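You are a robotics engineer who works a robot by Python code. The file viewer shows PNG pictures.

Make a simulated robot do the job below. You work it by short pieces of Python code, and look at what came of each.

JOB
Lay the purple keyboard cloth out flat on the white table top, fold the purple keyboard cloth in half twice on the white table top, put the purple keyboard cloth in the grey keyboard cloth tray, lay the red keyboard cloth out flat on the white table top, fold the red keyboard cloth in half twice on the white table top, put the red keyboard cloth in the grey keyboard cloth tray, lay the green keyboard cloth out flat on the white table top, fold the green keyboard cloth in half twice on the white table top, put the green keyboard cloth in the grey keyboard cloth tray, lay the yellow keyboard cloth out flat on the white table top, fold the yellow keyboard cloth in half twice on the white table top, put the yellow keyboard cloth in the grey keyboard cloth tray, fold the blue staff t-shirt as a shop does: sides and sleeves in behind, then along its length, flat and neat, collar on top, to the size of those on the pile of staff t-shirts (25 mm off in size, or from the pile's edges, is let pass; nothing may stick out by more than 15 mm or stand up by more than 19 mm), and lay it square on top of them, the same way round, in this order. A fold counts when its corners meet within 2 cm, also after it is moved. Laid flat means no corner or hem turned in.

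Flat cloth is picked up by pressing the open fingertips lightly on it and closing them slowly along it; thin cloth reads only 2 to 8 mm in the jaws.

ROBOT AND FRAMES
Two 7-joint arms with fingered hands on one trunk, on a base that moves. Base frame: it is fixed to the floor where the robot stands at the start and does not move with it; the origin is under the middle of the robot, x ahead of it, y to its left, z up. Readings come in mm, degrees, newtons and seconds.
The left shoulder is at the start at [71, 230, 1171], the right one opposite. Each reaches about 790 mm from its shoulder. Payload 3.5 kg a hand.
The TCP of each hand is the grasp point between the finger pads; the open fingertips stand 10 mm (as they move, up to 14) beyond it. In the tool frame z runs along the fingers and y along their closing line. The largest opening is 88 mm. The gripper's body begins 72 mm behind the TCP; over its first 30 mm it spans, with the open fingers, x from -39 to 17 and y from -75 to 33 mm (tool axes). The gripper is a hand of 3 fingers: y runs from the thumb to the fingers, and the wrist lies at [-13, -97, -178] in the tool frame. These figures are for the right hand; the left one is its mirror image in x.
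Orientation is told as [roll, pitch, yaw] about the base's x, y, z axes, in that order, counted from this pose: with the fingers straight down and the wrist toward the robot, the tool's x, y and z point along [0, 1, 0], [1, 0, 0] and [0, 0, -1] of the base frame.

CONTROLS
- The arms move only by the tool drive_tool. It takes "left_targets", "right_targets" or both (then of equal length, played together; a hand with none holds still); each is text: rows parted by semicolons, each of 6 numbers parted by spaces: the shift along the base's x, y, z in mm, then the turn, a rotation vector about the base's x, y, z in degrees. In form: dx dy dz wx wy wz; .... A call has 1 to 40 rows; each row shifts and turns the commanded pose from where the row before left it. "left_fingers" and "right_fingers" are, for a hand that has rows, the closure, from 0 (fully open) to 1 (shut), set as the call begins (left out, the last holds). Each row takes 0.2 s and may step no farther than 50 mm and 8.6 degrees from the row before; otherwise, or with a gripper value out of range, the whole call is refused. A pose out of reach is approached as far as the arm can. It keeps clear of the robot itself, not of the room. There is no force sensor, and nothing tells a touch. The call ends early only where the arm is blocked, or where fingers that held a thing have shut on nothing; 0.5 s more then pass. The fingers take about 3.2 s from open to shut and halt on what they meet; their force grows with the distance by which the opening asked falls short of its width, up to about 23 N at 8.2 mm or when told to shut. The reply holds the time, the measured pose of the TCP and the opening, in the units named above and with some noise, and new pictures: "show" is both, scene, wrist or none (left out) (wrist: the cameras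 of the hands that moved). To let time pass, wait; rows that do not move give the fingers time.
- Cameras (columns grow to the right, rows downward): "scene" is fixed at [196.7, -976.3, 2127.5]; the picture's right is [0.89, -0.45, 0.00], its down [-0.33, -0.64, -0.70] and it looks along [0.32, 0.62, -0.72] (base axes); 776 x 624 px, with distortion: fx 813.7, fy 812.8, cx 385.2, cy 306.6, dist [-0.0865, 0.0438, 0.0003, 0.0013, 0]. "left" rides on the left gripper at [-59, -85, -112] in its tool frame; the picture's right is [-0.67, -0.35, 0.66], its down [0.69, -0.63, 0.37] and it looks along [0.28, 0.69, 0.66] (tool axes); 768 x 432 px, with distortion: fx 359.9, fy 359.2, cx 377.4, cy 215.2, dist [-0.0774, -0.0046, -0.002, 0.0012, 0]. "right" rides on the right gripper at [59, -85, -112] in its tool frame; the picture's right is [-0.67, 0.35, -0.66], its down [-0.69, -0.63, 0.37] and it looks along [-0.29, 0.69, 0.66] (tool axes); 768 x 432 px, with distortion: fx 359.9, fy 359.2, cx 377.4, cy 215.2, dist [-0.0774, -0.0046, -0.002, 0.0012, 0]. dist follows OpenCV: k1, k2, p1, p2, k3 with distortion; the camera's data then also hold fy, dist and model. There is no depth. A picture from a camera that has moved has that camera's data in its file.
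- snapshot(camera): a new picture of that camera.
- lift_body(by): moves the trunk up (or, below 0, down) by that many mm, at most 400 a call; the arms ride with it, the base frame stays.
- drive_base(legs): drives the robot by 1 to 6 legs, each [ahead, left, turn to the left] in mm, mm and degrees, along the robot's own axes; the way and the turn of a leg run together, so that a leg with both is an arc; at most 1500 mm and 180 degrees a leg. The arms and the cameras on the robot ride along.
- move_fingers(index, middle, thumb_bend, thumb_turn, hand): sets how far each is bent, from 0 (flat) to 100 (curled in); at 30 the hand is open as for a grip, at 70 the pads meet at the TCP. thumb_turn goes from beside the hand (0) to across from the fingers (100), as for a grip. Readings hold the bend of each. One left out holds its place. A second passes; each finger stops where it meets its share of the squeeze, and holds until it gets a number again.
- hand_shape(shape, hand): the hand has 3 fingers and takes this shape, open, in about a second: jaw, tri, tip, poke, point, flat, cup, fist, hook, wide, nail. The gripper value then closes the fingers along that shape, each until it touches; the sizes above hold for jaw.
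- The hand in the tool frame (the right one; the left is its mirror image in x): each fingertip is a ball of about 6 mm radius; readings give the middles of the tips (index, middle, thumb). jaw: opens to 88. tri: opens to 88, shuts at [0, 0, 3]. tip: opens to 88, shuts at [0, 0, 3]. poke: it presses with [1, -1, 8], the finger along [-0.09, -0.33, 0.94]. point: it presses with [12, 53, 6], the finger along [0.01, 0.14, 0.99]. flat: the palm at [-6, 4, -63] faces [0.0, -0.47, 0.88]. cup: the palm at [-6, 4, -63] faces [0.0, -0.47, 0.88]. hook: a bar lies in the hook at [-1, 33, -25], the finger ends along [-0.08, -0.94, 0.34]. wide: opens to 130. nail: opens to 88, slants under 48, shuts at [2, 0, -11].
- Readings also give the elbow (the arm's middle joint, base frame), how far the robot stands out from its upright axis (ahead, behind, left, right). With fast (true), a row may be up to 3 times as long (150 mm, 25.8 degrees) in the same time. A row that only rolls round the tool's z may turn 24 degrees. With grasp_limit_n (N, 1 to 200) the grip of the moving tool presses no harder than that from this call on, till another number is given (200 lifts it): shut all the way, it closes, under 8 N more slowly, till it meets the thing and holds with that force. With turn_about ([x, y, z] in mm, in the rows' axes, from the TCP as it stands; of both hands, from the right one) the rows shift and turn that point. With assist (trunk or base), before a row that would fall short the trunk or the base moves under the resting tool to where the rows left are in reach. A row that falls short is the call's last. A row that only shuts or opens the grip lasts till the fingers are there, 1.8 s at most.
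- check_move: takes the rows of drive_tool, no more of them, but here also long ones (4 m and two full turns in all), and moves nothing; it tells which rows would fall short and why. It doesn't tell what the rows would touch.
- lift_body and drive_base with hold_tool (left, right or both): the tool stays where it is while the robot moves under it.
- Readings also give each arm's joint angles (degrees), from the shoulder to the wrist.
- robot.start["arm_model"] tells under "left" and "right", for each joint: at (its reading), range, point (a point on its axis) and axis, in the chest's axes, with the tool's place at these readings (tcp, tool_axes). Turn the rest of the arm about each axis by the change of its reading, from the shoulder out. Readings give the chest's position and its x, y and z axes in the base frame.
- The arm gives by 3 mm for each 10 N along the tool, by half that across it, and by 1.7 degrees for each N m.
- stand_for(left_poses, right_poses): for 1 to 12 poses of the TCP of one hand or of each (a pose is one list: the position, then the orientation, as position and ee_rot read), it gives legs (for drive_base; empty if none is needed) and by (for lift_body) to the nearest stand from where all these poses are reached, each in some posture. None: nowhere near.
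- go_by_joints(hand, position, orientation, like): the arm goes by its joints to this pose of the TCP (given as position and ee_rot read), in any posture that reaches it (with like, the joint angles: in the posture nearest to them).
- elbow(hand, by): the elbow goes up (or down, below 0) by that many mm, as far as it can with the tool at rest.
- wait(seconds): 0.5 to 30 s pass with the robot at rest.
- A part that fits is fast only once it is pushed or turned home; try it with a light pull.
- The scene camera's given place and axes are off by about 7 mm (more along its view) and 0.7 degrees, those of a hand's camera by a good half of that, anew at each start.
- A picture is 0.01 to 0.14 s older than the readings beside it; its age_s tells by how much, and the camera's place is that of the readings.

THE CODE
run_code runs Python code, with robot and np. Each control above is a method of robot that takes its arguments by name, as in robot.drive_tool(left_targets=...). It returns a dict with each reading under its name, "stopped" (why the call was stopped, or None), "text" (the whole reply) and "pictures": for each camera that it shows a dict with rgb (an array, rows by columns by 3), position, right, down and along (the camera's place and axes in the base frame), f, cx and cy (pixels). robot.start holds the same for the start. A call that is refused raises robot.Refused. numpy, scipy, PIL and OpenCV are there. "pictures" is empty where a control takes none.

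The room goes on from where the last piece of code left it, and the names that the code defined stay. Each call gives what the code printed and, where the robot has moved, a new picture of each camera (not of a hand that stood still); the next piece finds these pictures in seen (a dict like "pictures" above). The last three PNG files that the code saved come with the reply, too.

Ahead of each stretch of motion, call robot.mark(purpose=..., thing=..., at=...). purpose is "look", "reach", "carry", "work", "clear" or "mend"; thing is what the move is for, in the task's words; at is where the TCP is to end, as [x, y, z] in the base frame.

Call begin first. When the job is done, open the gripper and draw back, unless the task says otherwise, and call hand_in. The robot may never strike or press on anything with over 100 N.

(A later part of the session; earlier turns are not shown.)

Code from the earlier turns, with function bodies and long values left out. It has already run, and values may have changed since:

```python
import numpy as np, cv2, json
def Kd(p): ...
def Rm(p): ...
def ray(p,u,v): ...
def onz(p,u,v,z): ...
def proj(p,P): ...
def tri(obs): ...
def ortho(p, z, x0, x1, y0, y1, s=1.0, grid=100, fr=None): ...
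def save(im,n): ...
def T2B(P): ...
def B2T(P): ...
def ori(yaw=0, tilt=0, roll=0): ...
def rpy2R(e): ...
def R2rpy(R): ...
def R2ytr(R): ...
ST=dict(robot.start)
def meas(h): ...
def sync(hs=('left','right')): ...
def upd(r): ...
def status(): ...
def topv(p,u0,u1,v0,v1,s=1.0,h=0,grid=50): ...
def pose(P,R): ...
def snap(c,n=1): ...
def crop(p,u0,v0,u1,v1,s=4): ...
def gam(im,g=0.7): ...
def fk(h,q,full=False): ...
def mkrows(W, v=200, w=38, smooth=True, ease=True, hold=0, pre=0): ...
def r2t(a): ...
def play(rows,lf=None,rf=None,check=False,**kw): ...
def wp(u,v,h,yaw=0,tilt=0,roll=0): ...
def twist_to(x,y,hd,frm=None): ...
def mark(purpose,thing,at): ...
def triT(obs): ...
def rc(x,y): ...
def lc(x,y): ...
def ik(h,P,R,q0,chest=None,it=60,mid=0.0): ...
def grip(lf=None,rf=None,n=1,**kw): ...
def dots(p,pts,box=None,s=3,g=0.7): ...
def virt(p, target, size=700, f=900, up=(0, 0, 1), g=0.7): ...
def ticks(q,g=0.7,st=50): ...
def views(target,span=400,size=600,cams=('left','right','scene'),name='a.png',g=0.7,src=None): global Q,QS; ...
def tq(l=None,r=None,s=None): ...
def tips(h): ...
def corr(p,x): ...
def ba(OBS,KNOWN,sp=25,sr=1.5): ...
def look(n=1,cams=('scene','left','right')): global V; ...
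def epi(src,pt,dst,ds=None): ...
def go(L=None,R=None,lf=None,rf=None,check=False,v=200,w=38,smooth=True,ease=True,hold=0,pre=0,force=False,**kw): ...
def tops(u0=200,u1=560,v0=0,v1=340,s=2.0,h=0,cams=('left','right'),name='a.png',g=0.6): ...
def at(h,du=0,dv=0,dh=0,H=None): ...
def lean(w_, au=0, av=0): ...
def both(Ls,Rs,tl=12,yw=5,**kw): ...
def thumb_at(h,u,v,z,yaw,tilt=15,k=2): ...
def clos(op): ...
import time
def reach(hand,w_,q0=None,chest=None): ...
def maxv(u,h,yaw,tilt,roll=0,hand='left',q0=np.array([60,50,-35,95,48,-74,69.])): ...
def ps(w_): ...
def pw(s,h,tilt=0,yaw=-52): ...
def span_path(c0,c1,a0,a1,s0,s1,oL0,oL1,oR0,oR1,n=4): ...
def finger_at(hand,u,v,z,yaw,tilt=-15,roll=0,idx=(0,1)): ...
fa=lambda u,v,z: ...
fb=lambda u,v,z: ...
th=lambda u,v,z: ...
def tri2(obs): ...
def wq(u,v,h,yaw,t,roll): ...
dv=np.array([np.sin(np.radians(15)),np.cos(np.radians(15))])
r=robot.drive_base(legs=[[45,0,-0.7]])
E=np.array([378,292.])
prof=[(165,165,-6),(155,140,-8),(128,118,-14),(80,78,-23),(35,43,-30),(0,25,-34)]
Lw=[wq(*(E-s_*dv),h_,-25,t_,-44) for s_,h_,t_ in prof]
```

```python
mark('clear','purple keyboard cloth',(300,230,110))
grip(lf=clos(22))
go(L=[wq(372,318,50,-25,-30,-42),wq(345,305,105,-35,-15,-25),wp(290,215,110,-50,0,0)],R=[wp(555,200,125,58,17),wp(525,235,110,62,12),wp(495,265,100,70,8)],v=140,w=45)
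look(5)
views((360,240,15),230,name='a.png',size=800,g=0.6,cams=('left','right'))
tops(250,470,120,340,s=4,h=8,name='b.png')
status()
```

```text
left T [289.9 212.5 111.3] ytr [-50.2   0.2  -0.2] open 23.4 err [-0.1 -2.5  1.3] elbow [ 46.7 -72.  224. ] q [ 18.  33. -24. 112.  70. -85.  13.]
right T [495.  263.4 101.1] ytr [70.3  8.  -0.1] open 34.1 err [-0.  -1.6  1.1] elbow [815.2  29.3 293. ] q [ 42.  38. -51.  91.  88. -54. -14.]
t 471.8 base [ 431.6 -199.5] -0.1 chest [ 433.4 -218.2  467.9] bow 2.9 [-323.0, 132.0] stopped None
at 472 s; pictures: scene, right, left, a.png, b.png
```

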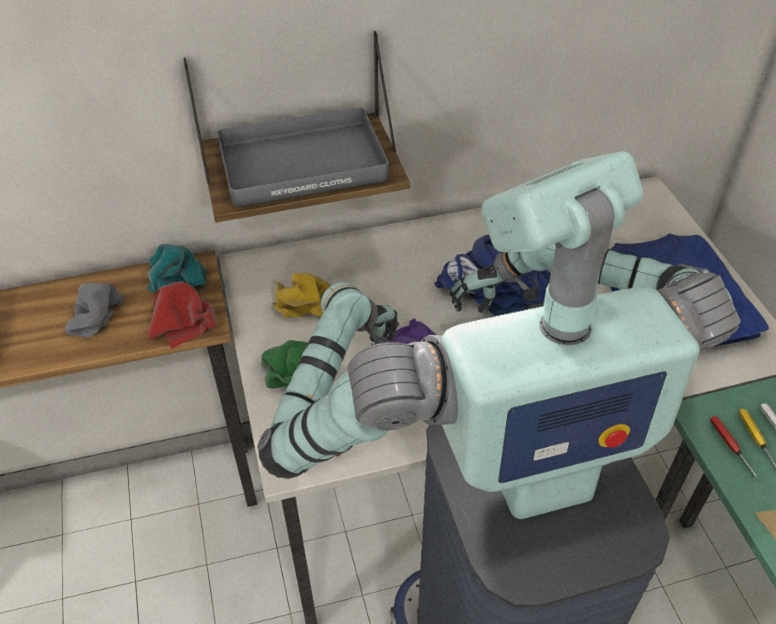

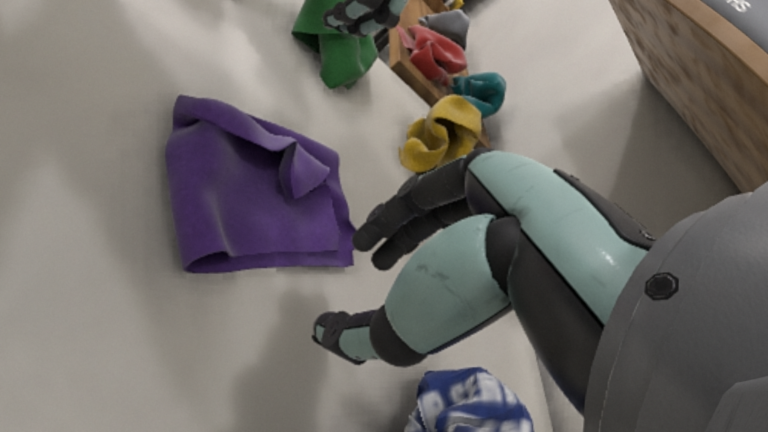

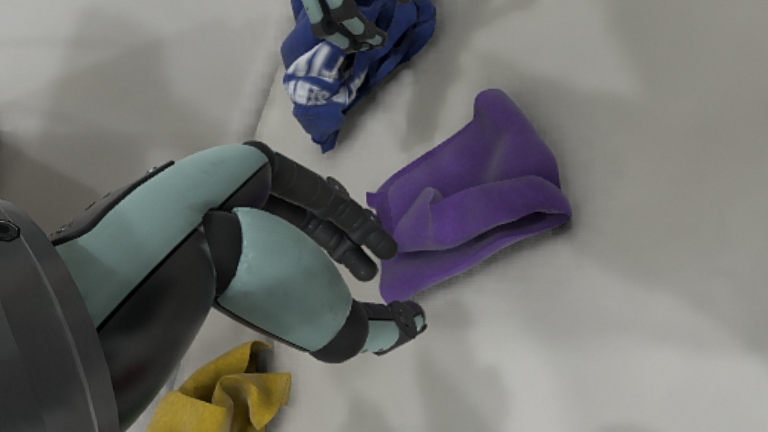

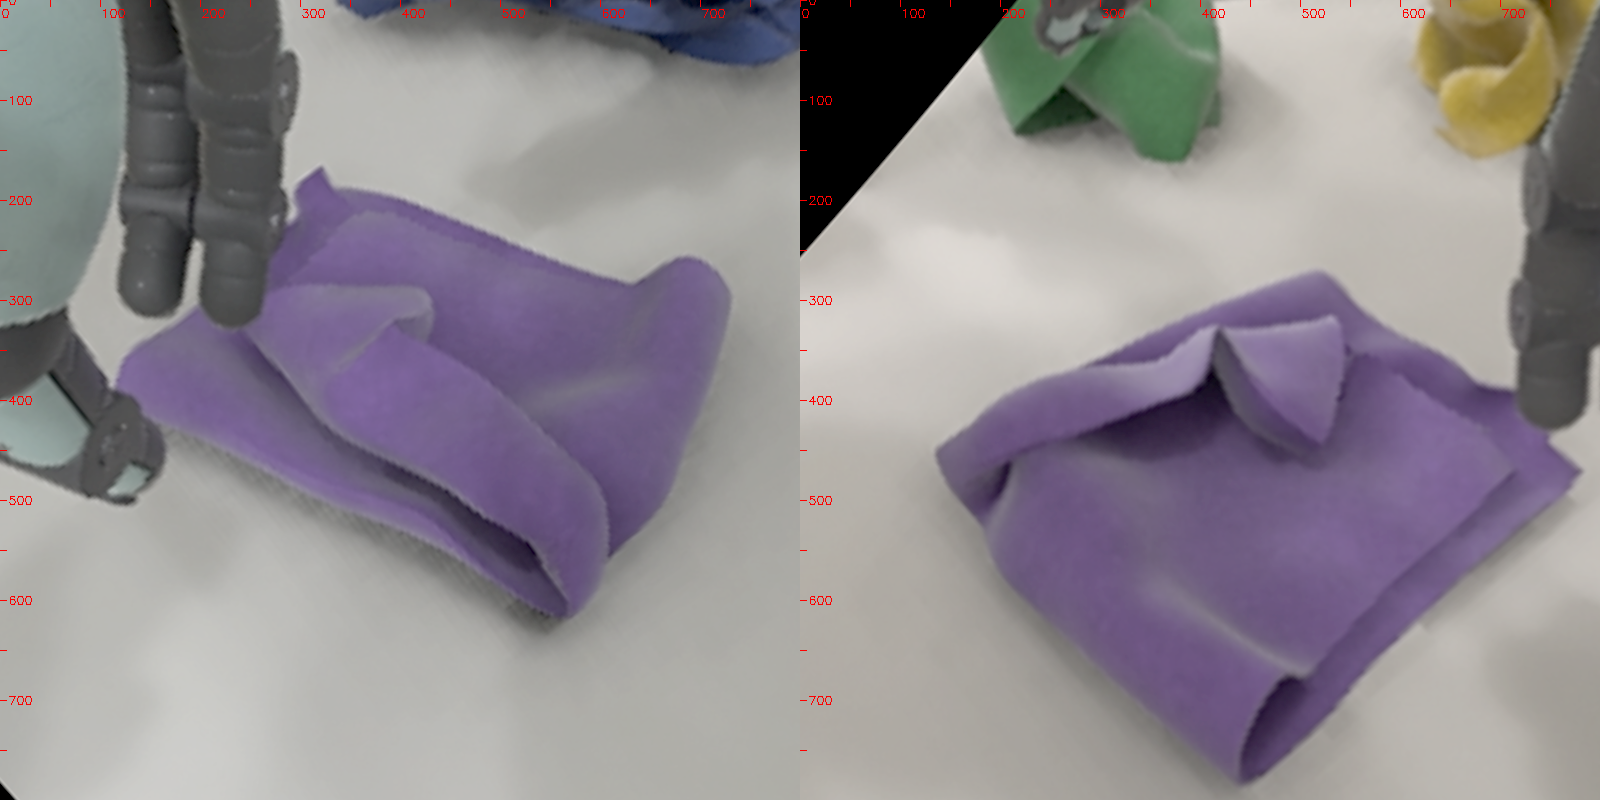

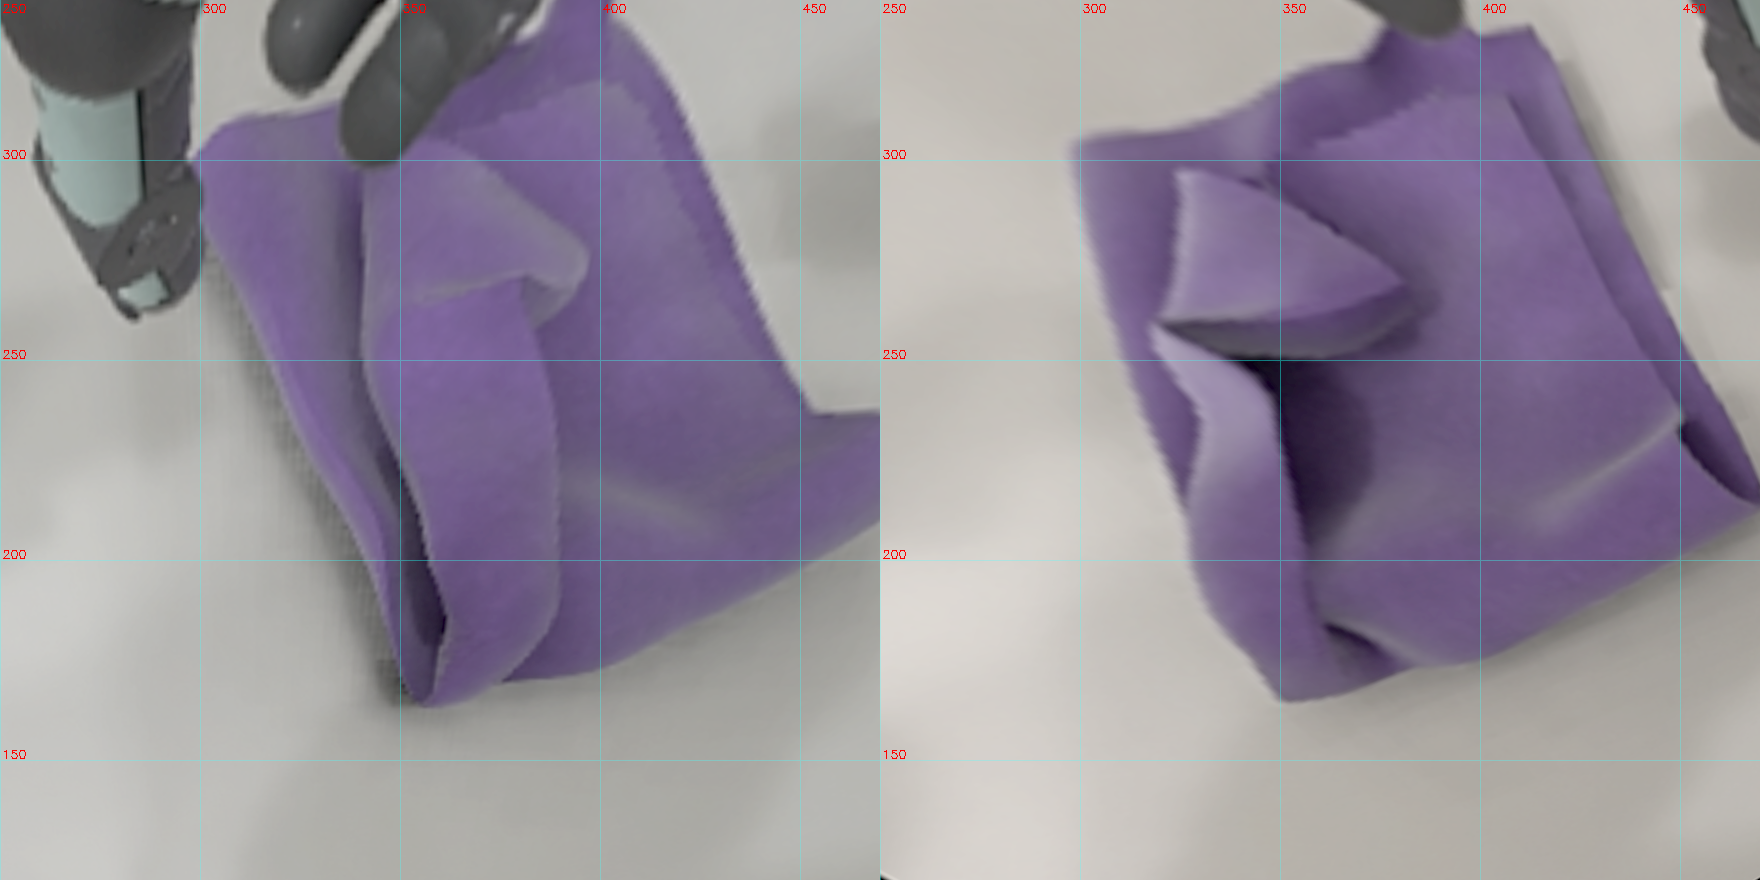

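```python
for nm,l,r in [('flap tip',(432,305),(522,445)),('kink',(335,370),(418,330)),('hinge',(245,330),(533,316)),('A',(330,188),(780,470)),('D',(372,210),(712,468)),('B',(321,167),(748,440)),('loop end low',(118,375),(520,272)),('centre',(568,616),(137,453))]:
    print(nm,tq(l=l,r=r))
```

```text
flap tip (array([390. , 264.3,  16.3]), [1.0, 1.0])
kink (array([345.8, 250.4,  28.1]), [0.6, 0.6])
hinge (array([337.8, 289.8,  17.4]), [1.3, 1.3])
A (array([405.4, 341.5,   1.1]), [1.9, 1.9])
D (array([405.9, 316.4,   8.7]), [0.8, 0.8])
B (array([399.9, 334.1,  13.9]), [5.6, 5.6])
loop end low (array([300.6, 302.7,   9. ]), [0.0, 0.0])
centre (array([354.5, 164.3,  10.2]), [1.0, 1.0])
at 472 s; pictures: none, as the robot has not moved
```

```python
mark('mend','purple keyboard cloth',(376,266,20))
go(L=[wp(350,255,75,-20,0),wp(376,265,45,-5,0),wp(376,266,20,-5,0)],lf=clos(36),v=120,w=50)
grip(lf=1)
go(L=[wp(368,268,45,-8,0,8),wp(342,276,62,-12,0,0),wp(316,286,48,-16,0,-18),wp(304,290,28,-18,0,-28)],v=70)
look(4)
views((340,260,20),230,name='a.png',size=700,g=0.6,cams=('left','right'))
status()
```

```text
left T [303.5 287.2  28.9] ytr [-17.9   0.2 -28. ] open 0.0 err [-0.5 -2.8  0.9] elbow [ 69.4 -38.6 228. ] q [ 24.  29. -30.  80.  73. -52.  22.]
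right T [494.2 262.7 101. ] ytr [70.2  8.  -0.2] open 34.1 err [-0.8 -2.3  1. ] elbow [815.2  29.3 292. ] q [ 42.  38. -51.  91.  88. -54. -14.]
t 478.8 base [ 431.6 -199.5] -0.1 chest [ 433.2 -218.3  468. ] bow 2.9 [-323.0, 132.0] stopped None
at 479 s; pictures: scene, left, a.png
```

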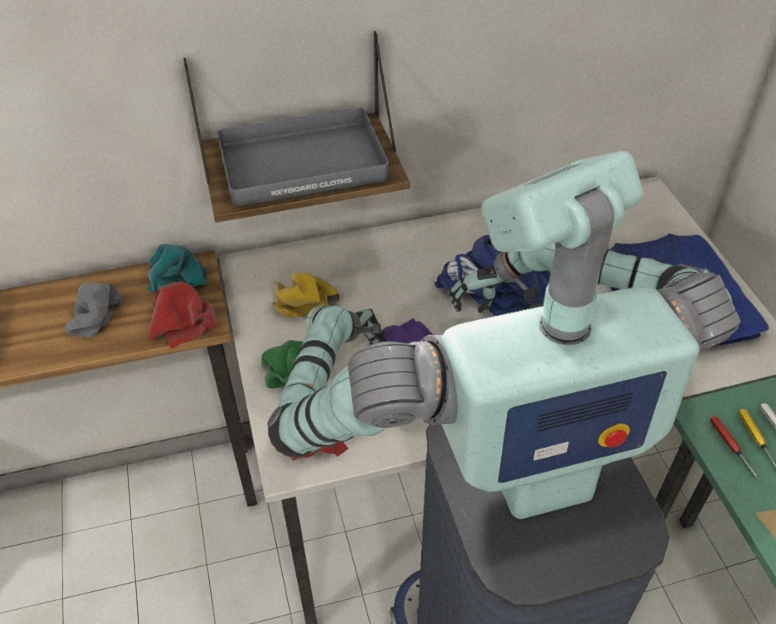

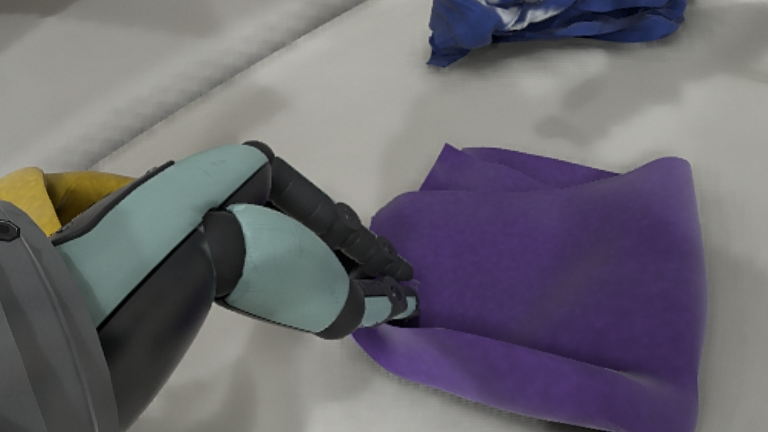

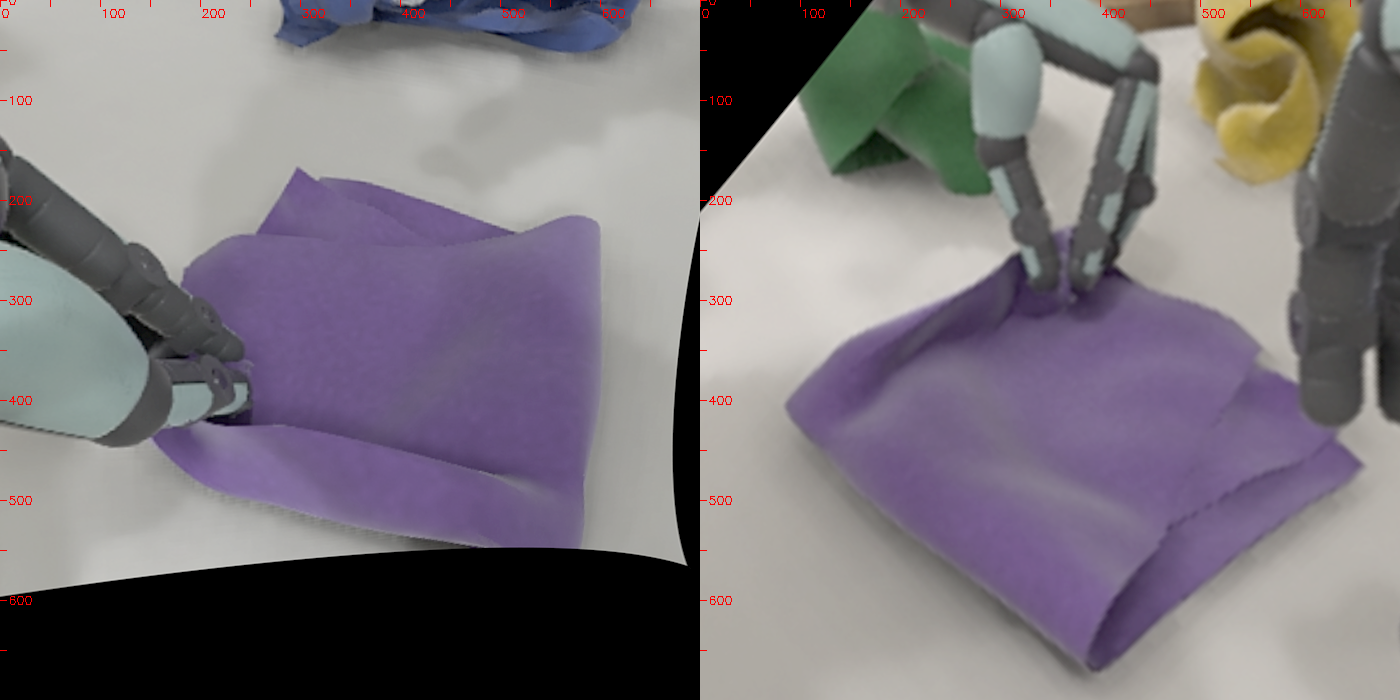

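```python
mark('mend','purple keyboard cloth',(350,290,430))
go(L=[wp(325,285,150,-15,0,-15),wp(350,290,430,-10,5,0)],R=[wp(520,245,125,62,12),wp(570,215,175,55,22)],v=240,hold=3,rf=clos(40))
look(4)
views((350,285,240),480,name='a.png',size=600)
status()
```

```text
left T [350.5 287.7 431. ] ytr [-10.3   5.1   0.1] open 0.0 err [ 0.5 -2.3  1. ] elbow [ 86.9 117.2 440. ] q [  74.   39.  -34.  112.   98. -132.  103.]
right T [570.2 212.7 175.9] ytr [55.  22.2 -0.1] open 39.0 err [ 0.2 -2.3  0.9] elbow [909.1 -72.6 308. ] q [ 21.  57. -36. 119.  74. -39.   1.]
t 481.5 base [ 431.6 -199.5] -0.1 chest [ 434.1 -218.2  467.7] bow 2.9 [-323.0, 132.0] stopped None
at 483 s; pictures: scene, right, left, a.png
```

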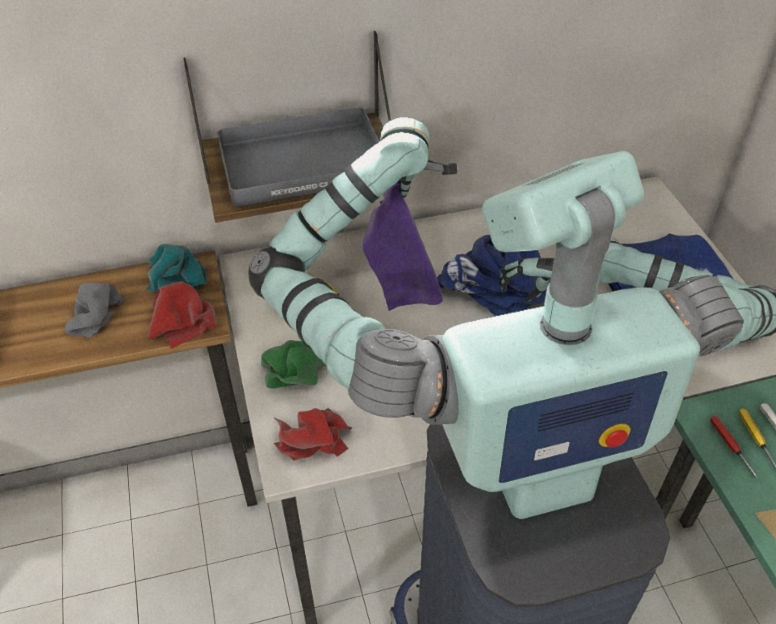

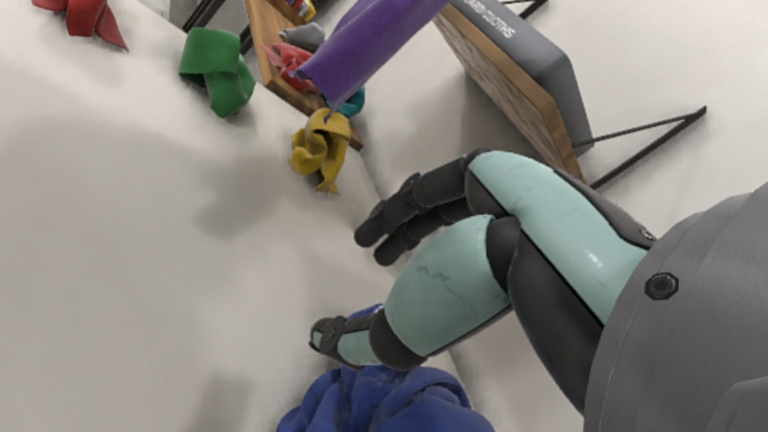

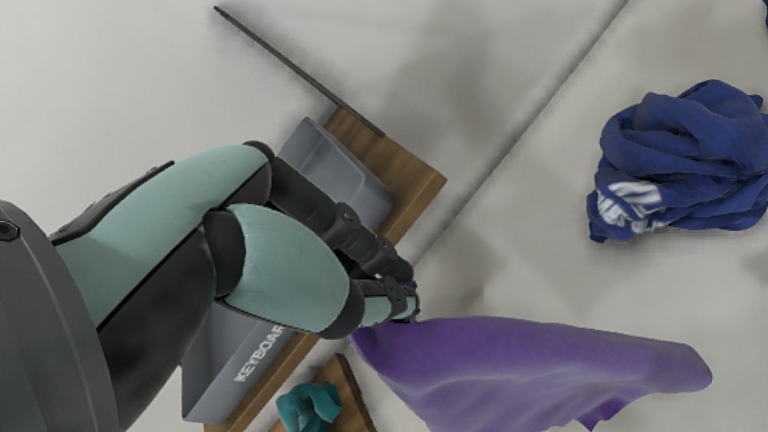

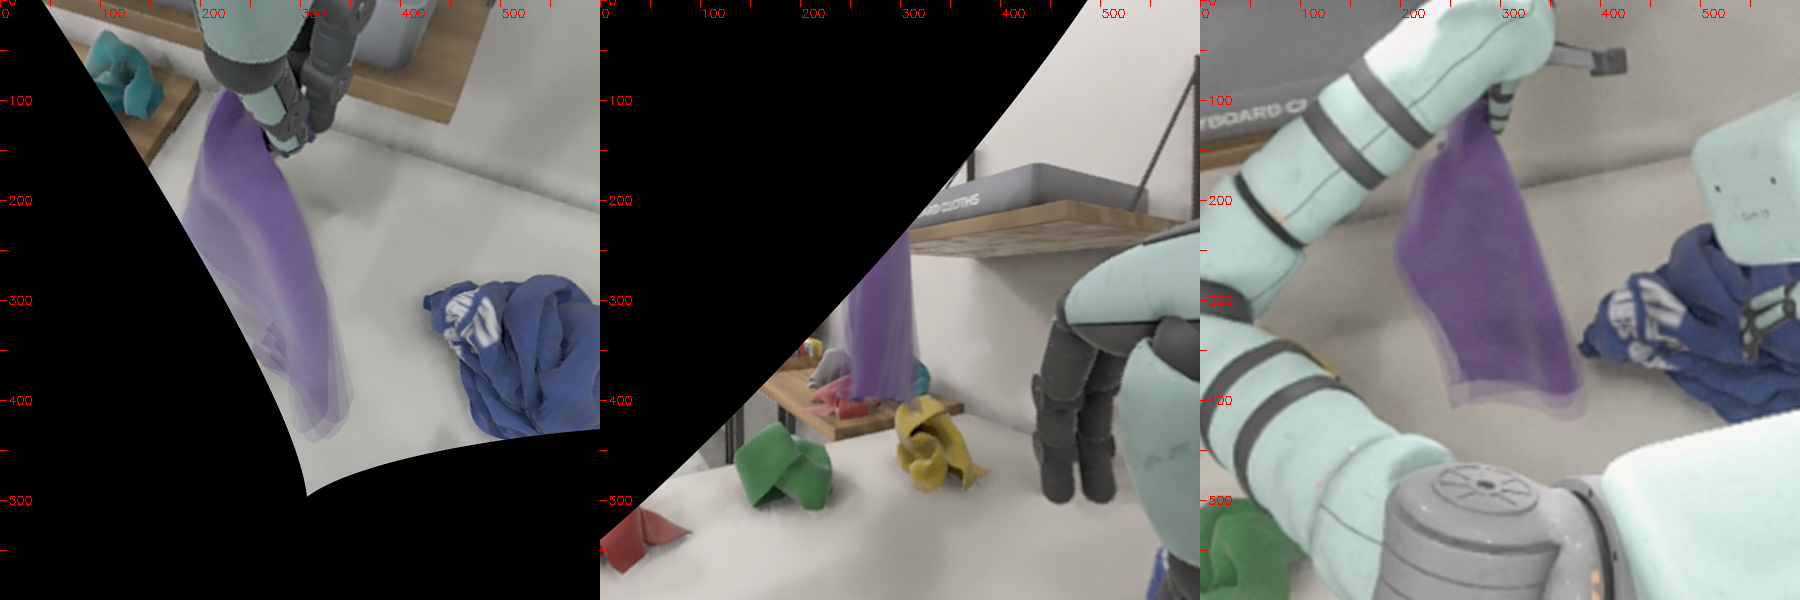

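```python
time.sleep(2)
look(1)
views((350,280,190),300,name='a.png',size=640,g=0.6)
print(ST['time'])
```

```text
481.5
at 485 s; pictures: a.png
```

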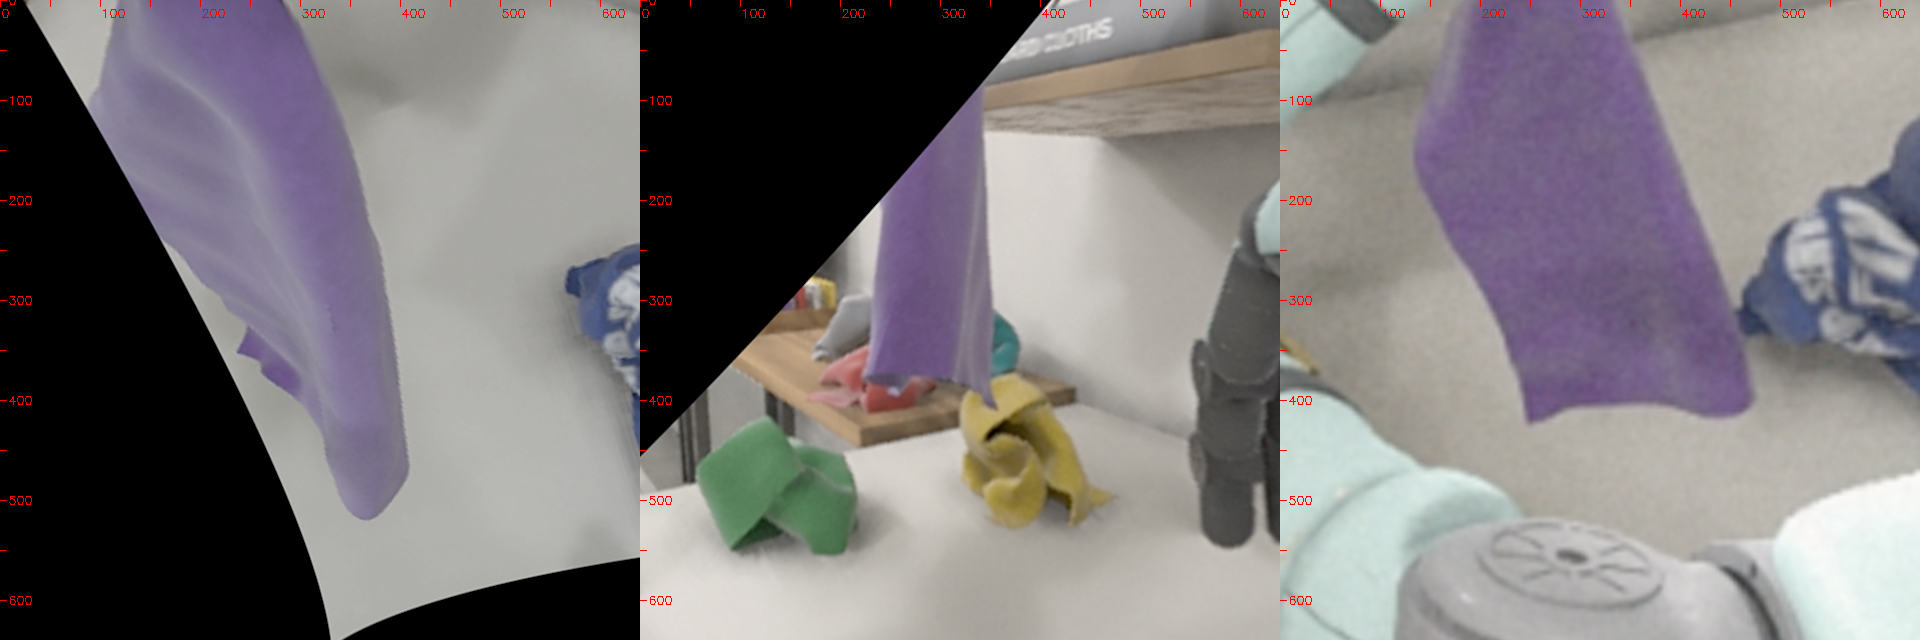

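```python
look(4)
views((310,280,150),170,name='a.png',size=640,g=0.6)
```

```text
at 485 s; pictures: a.png
```

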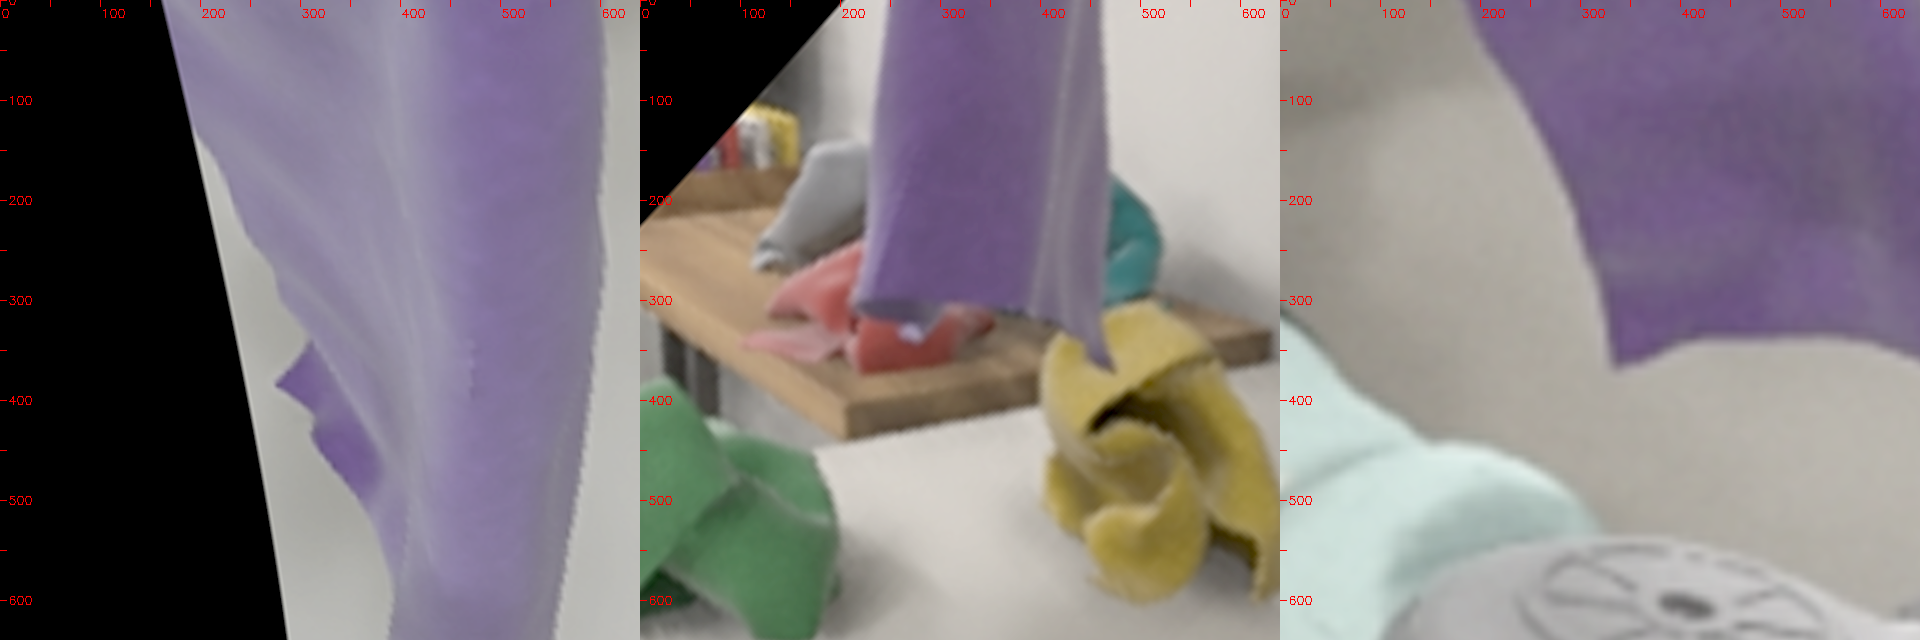

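```python
for l in [(276,385),(312,432)]:
    for r in [(473,372),(272,338)]:
        print(l,r,tq(l=l,r=r),tq(l=l,r=r,s=(335,368)))
print('bend',tq(r=(215,305),s=(640,355)))
```

```text
(276, 385) (473, 372) (array([325.9, 284.3, 138.6]), [28.0, 28.0]) (array([319.7, 285.8, 131.4]), [25.5, 31.1, 7.0])
(276, 385) (272, 338) (array([313.1, 261.3, 148.1]), [2.3, 2.3]) (array([311.3, 262.5, 147.6]), [3.2, 2.1, 2.0])
(312, 432) (473, 372) (array([340.7, 277.2, 143.2]), [25.1, 25.1]) (array([326.8, 283. , 131.8]), [24.1, 29.7, 12.7])
(312, 432) (272, 338) (array([328.6, 255. , 152.9]), [0.7, 0.7]) (array([318.4, 260.1, 148.1]), [10.0, 2.0, 9.4])
bend (array([378.7, 217.9, 178.4]), [1.6, 1.6])
at 485 s; pictures: none, as the robot has not moved
```

```python
mark('mend','purple keyboard cloth',(319,257,159))
go(R=[wp(510,195,160,15,10,45),wp(430,195,135,-25,0,90),wp(362,230,122,-33,0,104)],rf=clos(28),v=160,w=50,hold=1)
look(3)
views((320,258,155),150,name='a.png',size=640,g=0.6)
status()
```

```text
left T [349.  287.8 430.9] ytr [-10.3   5.1  -0. ] open 0.0 err [-1.  -2.2  0.9] elbow [ 87.8 117.4 439. ] q [  73.   39.  -34.  111.   98. -132.  102.]
right T [362.2 228.1 123.2] ytr [-32.9  -0.  103.7] open 27.3 err [ 0.2 -1.9  1.2] elbow [ 648.  -133.3  169. ] q [  8.  -1. -45.  72.  40.  43.  40.]
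t 489.4 base [ 431.6 -199.5] -0.1 chest [ 432.7 -218.7  467.8] bow 2.8 [-323.0, 132.0] stopped None
at 491 s; pictures: scene, right, a.png
```

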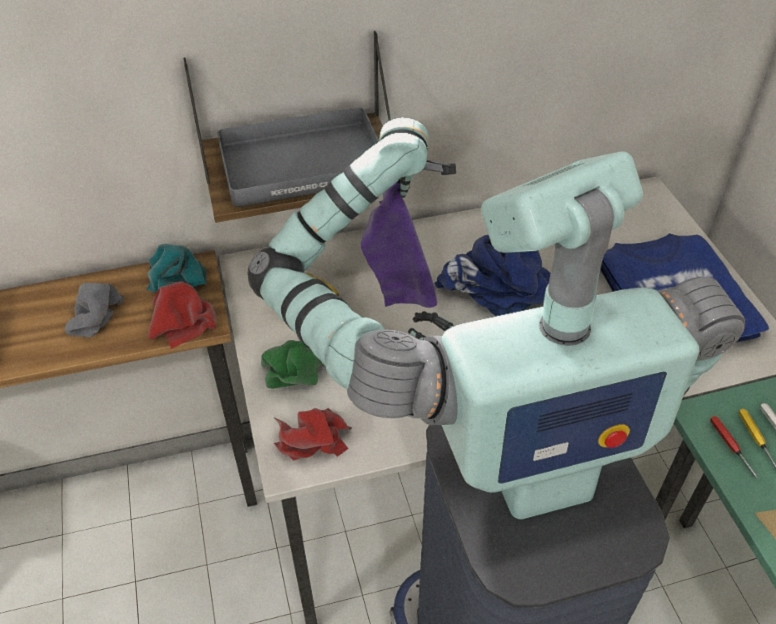

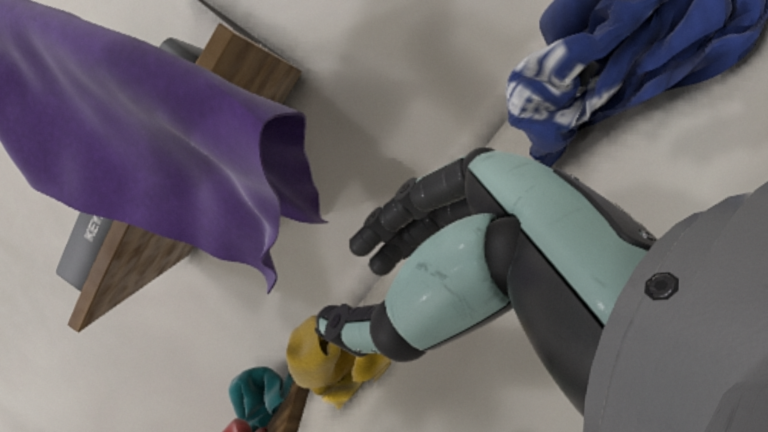

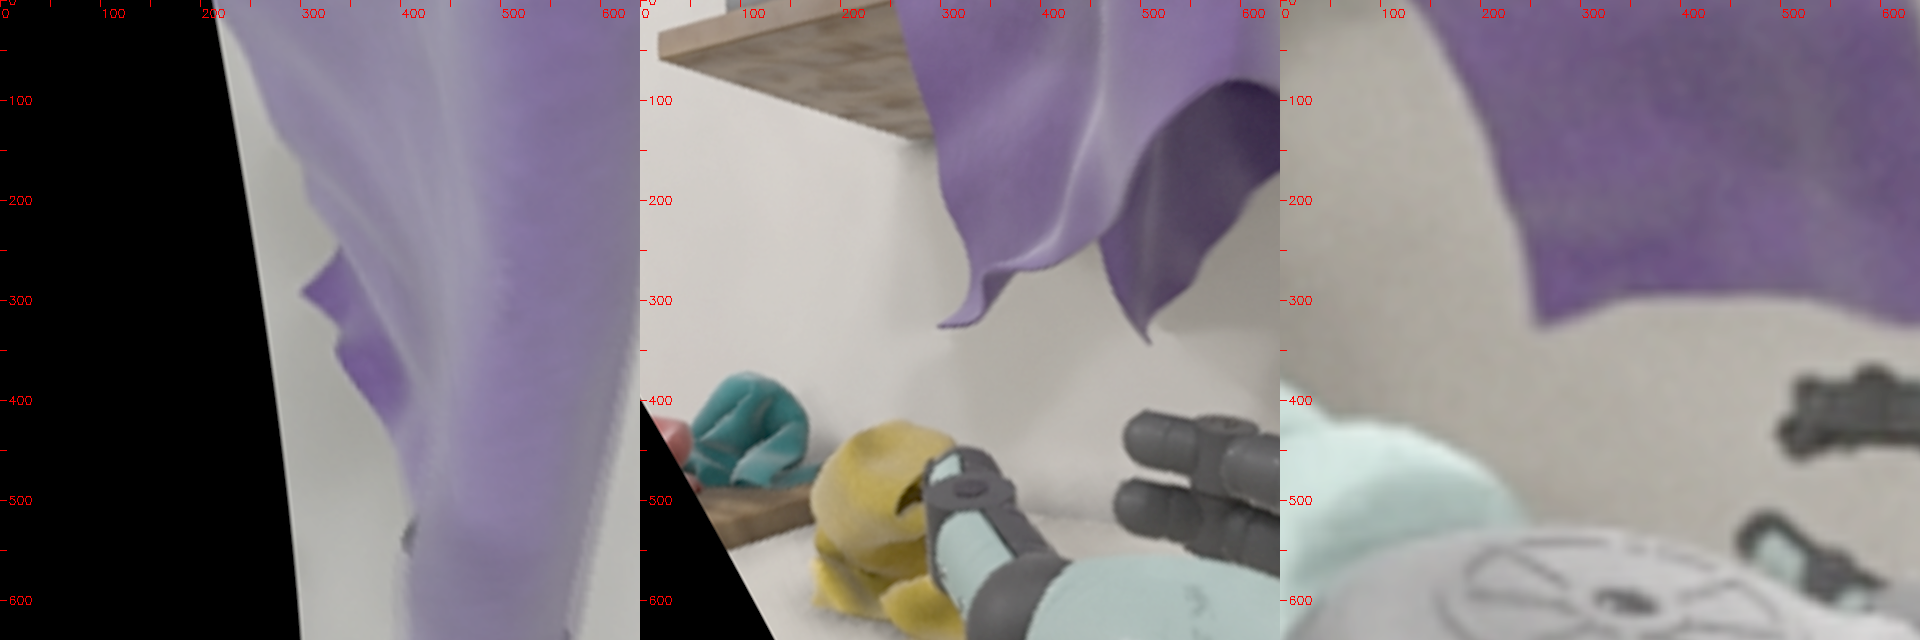

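```python
print(tq(l=(300,293),r=(297,326)),tq(l=(300,293),r=(297,326),s=(260,330)))
print(tq(l=(335,350),r=(375,268)))
```

```text
(array([312. , 260.1, 153.6]), [0.2, 0.2]) (array([309.6, 261.5, 152.4]), [2.2, 2.0, 3.3])
(array([332.5, 254.2, 166.7]), [3.4, 3.4])
at 491 s; pictures: none, as the robot has not moved
```

```python
go(R=[wp(332,251,140,-33,0,104),wp(319,260,166,-33,0,104)],v=90)
grip(rf=1)
look(2)
views((320,258,160),110,name='a.png',size=640,g=0.6,cams=('left','right'))
```

```text
at 496 s; pictures: scene, right, a.png
```

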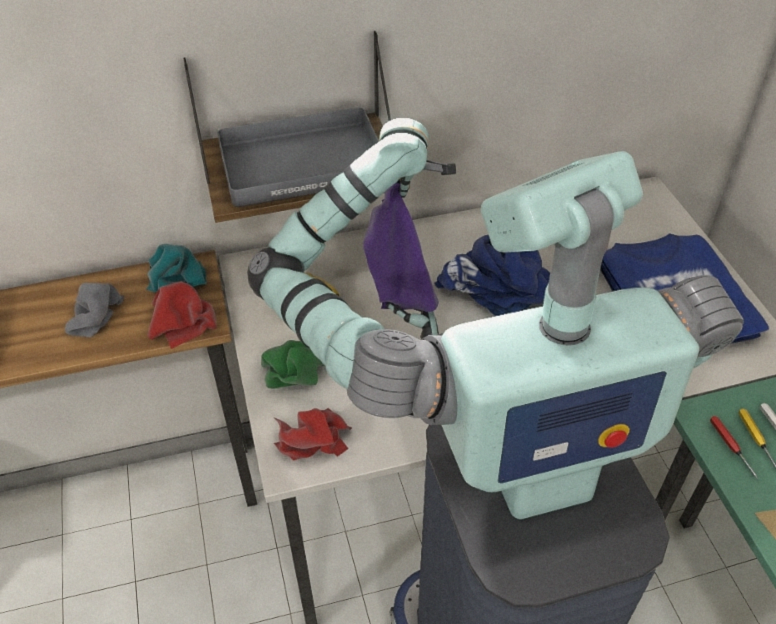

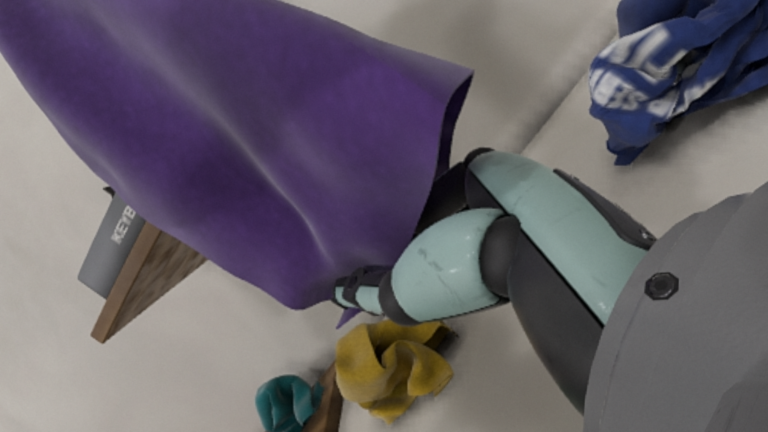

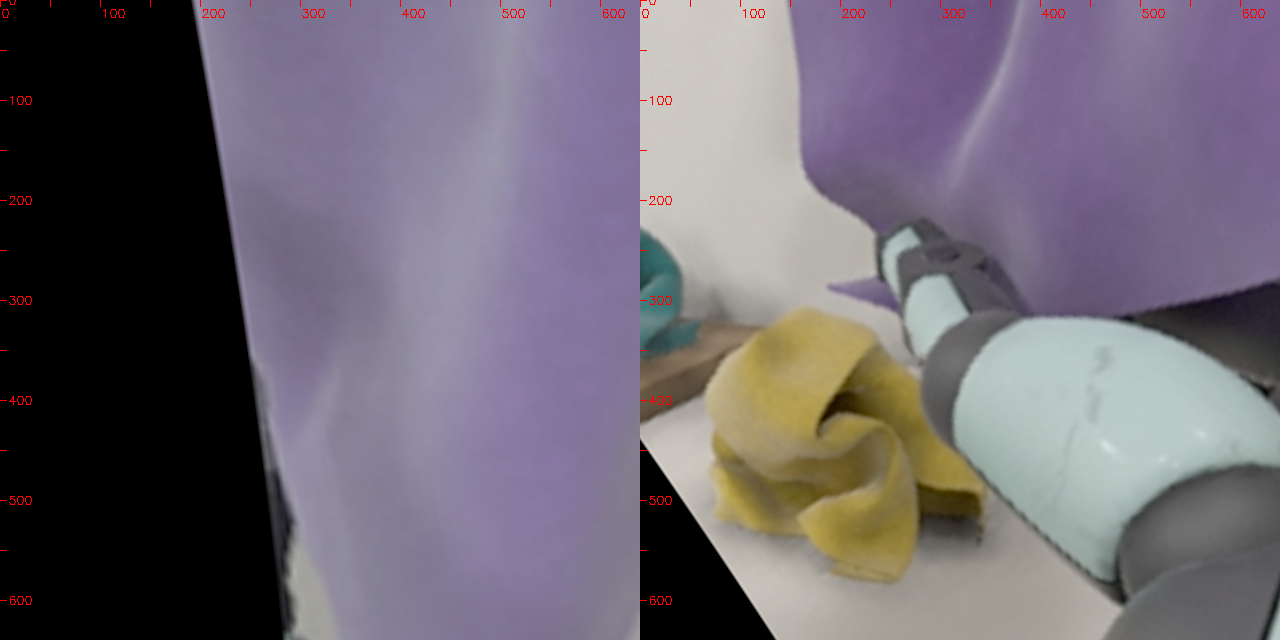

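```python
mark('mend','purple keyboard cloth',(430,290,425))
go(L=[wp(300,295,395,-12,5,-8),wp(250,300,330,-18,8,-12),wp(250,300,280,-22,10,-15)],R=[wp(390,262,215,-25,0,80),wp(440,278,330,-10,0,45),wp(440,290,420,0,0,25)],v=170,w=50)
grip(lf=clos(40))
go(L=[wp(205,255,262,-38,15,-12),wp(185,215,245,-50,22,0)],v=160,hold=5)
time.sleep(1.5)
look(2)
views((420,285,240),480,name='a.png',size=600)
status()
```

```text
11 rows: right hand would fall short: row 9, 10, 11 (row 9: joint 3, 5 at its end (1 is at the shoulder); short by 11.0 mm and 4.0 degrees; another posture of the arm reaches the last pose; with assist the robot looks for a place from which the rows are in reach)
Traceback (most recent call last):
  File "code168", line 2, in <module>
    go(L=[wp(300,295,395,-12,5,-8),wp(250,300,330,-18,8,-12),wp(250,300,280,-22,10,-15)],R=[wp(390,262,215,-25,0,80),wp(440,278,330,-10,0,45),wp(440,290,420,0,0,25)],v=170,w=50)
    ~~^^^^^^^^^^^^^^^^^^^^^^^^^^^^^^^^^^^^^^^^^^^^^^^^^^^^^^^^^^^^^^^^^^^^^^^^^^^^^^^^^^^^^^^^^^^^^^^^^^^^^^^^^^^^^^^^^^^^^^^^^^^^^^^^^^^^^^^^^^^^^^^^^^^^^^^^^^^^^^^^^^^^^^^^^^^
  File "code37", line 11, in go
    if not ok and not force: raise RuntimeError('not in reach')
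                             ^^^^^^^^^^^^^^^^^^^^^^^^^^^^^^^^^^
RuntimeError: not in reach
at 496 s; pictures: scene
```

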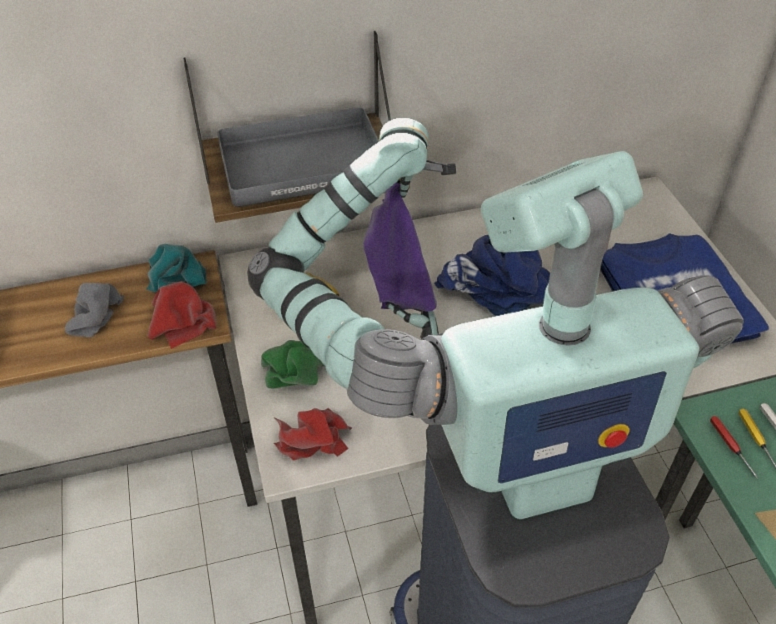

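```python
status()
for Rw in ([wp(400,225,160,-28,0,92),wp(470,225,230,-5,5,55),wp(460,270,340,0,5,35),wp(440,290,420,0,5,25)],
           [wp(410,215,170,-28,0,85),wp(450,235,260,-25,0,60),wp(445,275,350,-10,0,40),wp(440,290,420,0,0,25)],
           [wp(380,240,220,-30,15,90),wp(430,260,300,-15,20,60),wp(440,280,370,-5,15,40),wp(440,290,420,0,10,25)]):
    try:
        r=go(R=Rw,v=170,w=50,check=True); print('ok',r)
    except Exception as e: print('x',e)
```

```text
left T [348.8 287.8 430.8] ytr [-10.3   5.1  -0. ] open 0.0 err [-1.2 -2.2  0.8] elbow [ 86.9 117.2 439. ] q [  73.   39.  -34.  112.   98. -132.  102.]
right T [319.3 257.9 167.1] ytr [-33.    0.1 103.7] open 0.0 err [ 0.3 -2.1  1.1] elbow [632.1 -86.6 182. ] q [ 18.  -3. -50.  71.  59.  46.  24.]
t 494.6 base [ 431.6 -199.5] -0.1 chest [ 432.4 -218.6  468.1] bow 2.8 [-323.0, 132.0] stopped None
14 rows: right hand would fall short: row 12, 13, 14 (row 12: joint 3, 5 at its end (1 is at the shoulder); short by 12.0 mm and 3.0 degrees; another posture of the arm reaches the last pose; with assist the robot looks for a place from which the rows are in reach)
ok False
12 rows: every row is in reach
ok True
11 rows: right hand would fall short: row 10, 11 (row 10: joint 3, 5 at its end (1 is at the shoulder); short by 25.0 mm and 9.0 degrees; another posture of the arm reaches the last pose; with assist the robot looks for a place from which the rows are in reach)
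ok False
at 497 s; pictures: scene
```

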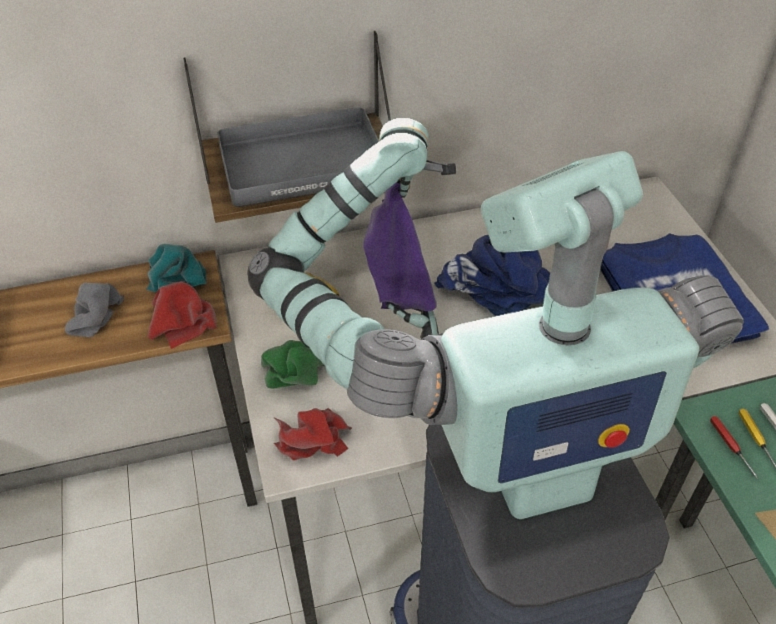

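```python
Rw=[wp(410,215,170,-28,0,85),wp(450,235,260,-25,0,60),wp(445,275,350,-10,0,40),wp(440,290,420,0,0,25)]
Lw=[wp(330,288,400,-12,5,-4),wp(275,295,375,-15,6,-8),wp(245,300,330,-18,8,-12),wp(250,300,280,-22,10,-15)]
go(L=Lw,R=Rw,v=170,w=50)
grip(lf=clos(40))
go(L=[wp(205,255,262,-38,15,-12),wp(185,215,245,-50,22,0)],v=160,hold=5)
time.sleep(1.5)
look(2)
views((420,285,240),480,name='a.png',size=600)
status()
```

```text
left T [184.2 212.8 246.4] ytr [-50.   22.1   0.1] open 39.9 err [-0.8 -2.2  1.4] elbow [  20.5 -122.4  225. ] q [  8.  34.  12. 121. 100. -90.  -3.]
right T [439.7 288.1 421.3] ytr [ 0.  -0.  24.9] open 0.0 err [-0.3 -1.9  1.3] elbow [689.6 112.5 355. ] q [  64.   16.  -18.  108.  164.  137. -169.]
t 504.7 base [ 431.6 -199.5] -0.1 chest [ 432.1 -218.5  467.7] bow 2.9 [-323.0, 132.0] stopped None
at 507 s; pictures: scene, right, left, a.png
```

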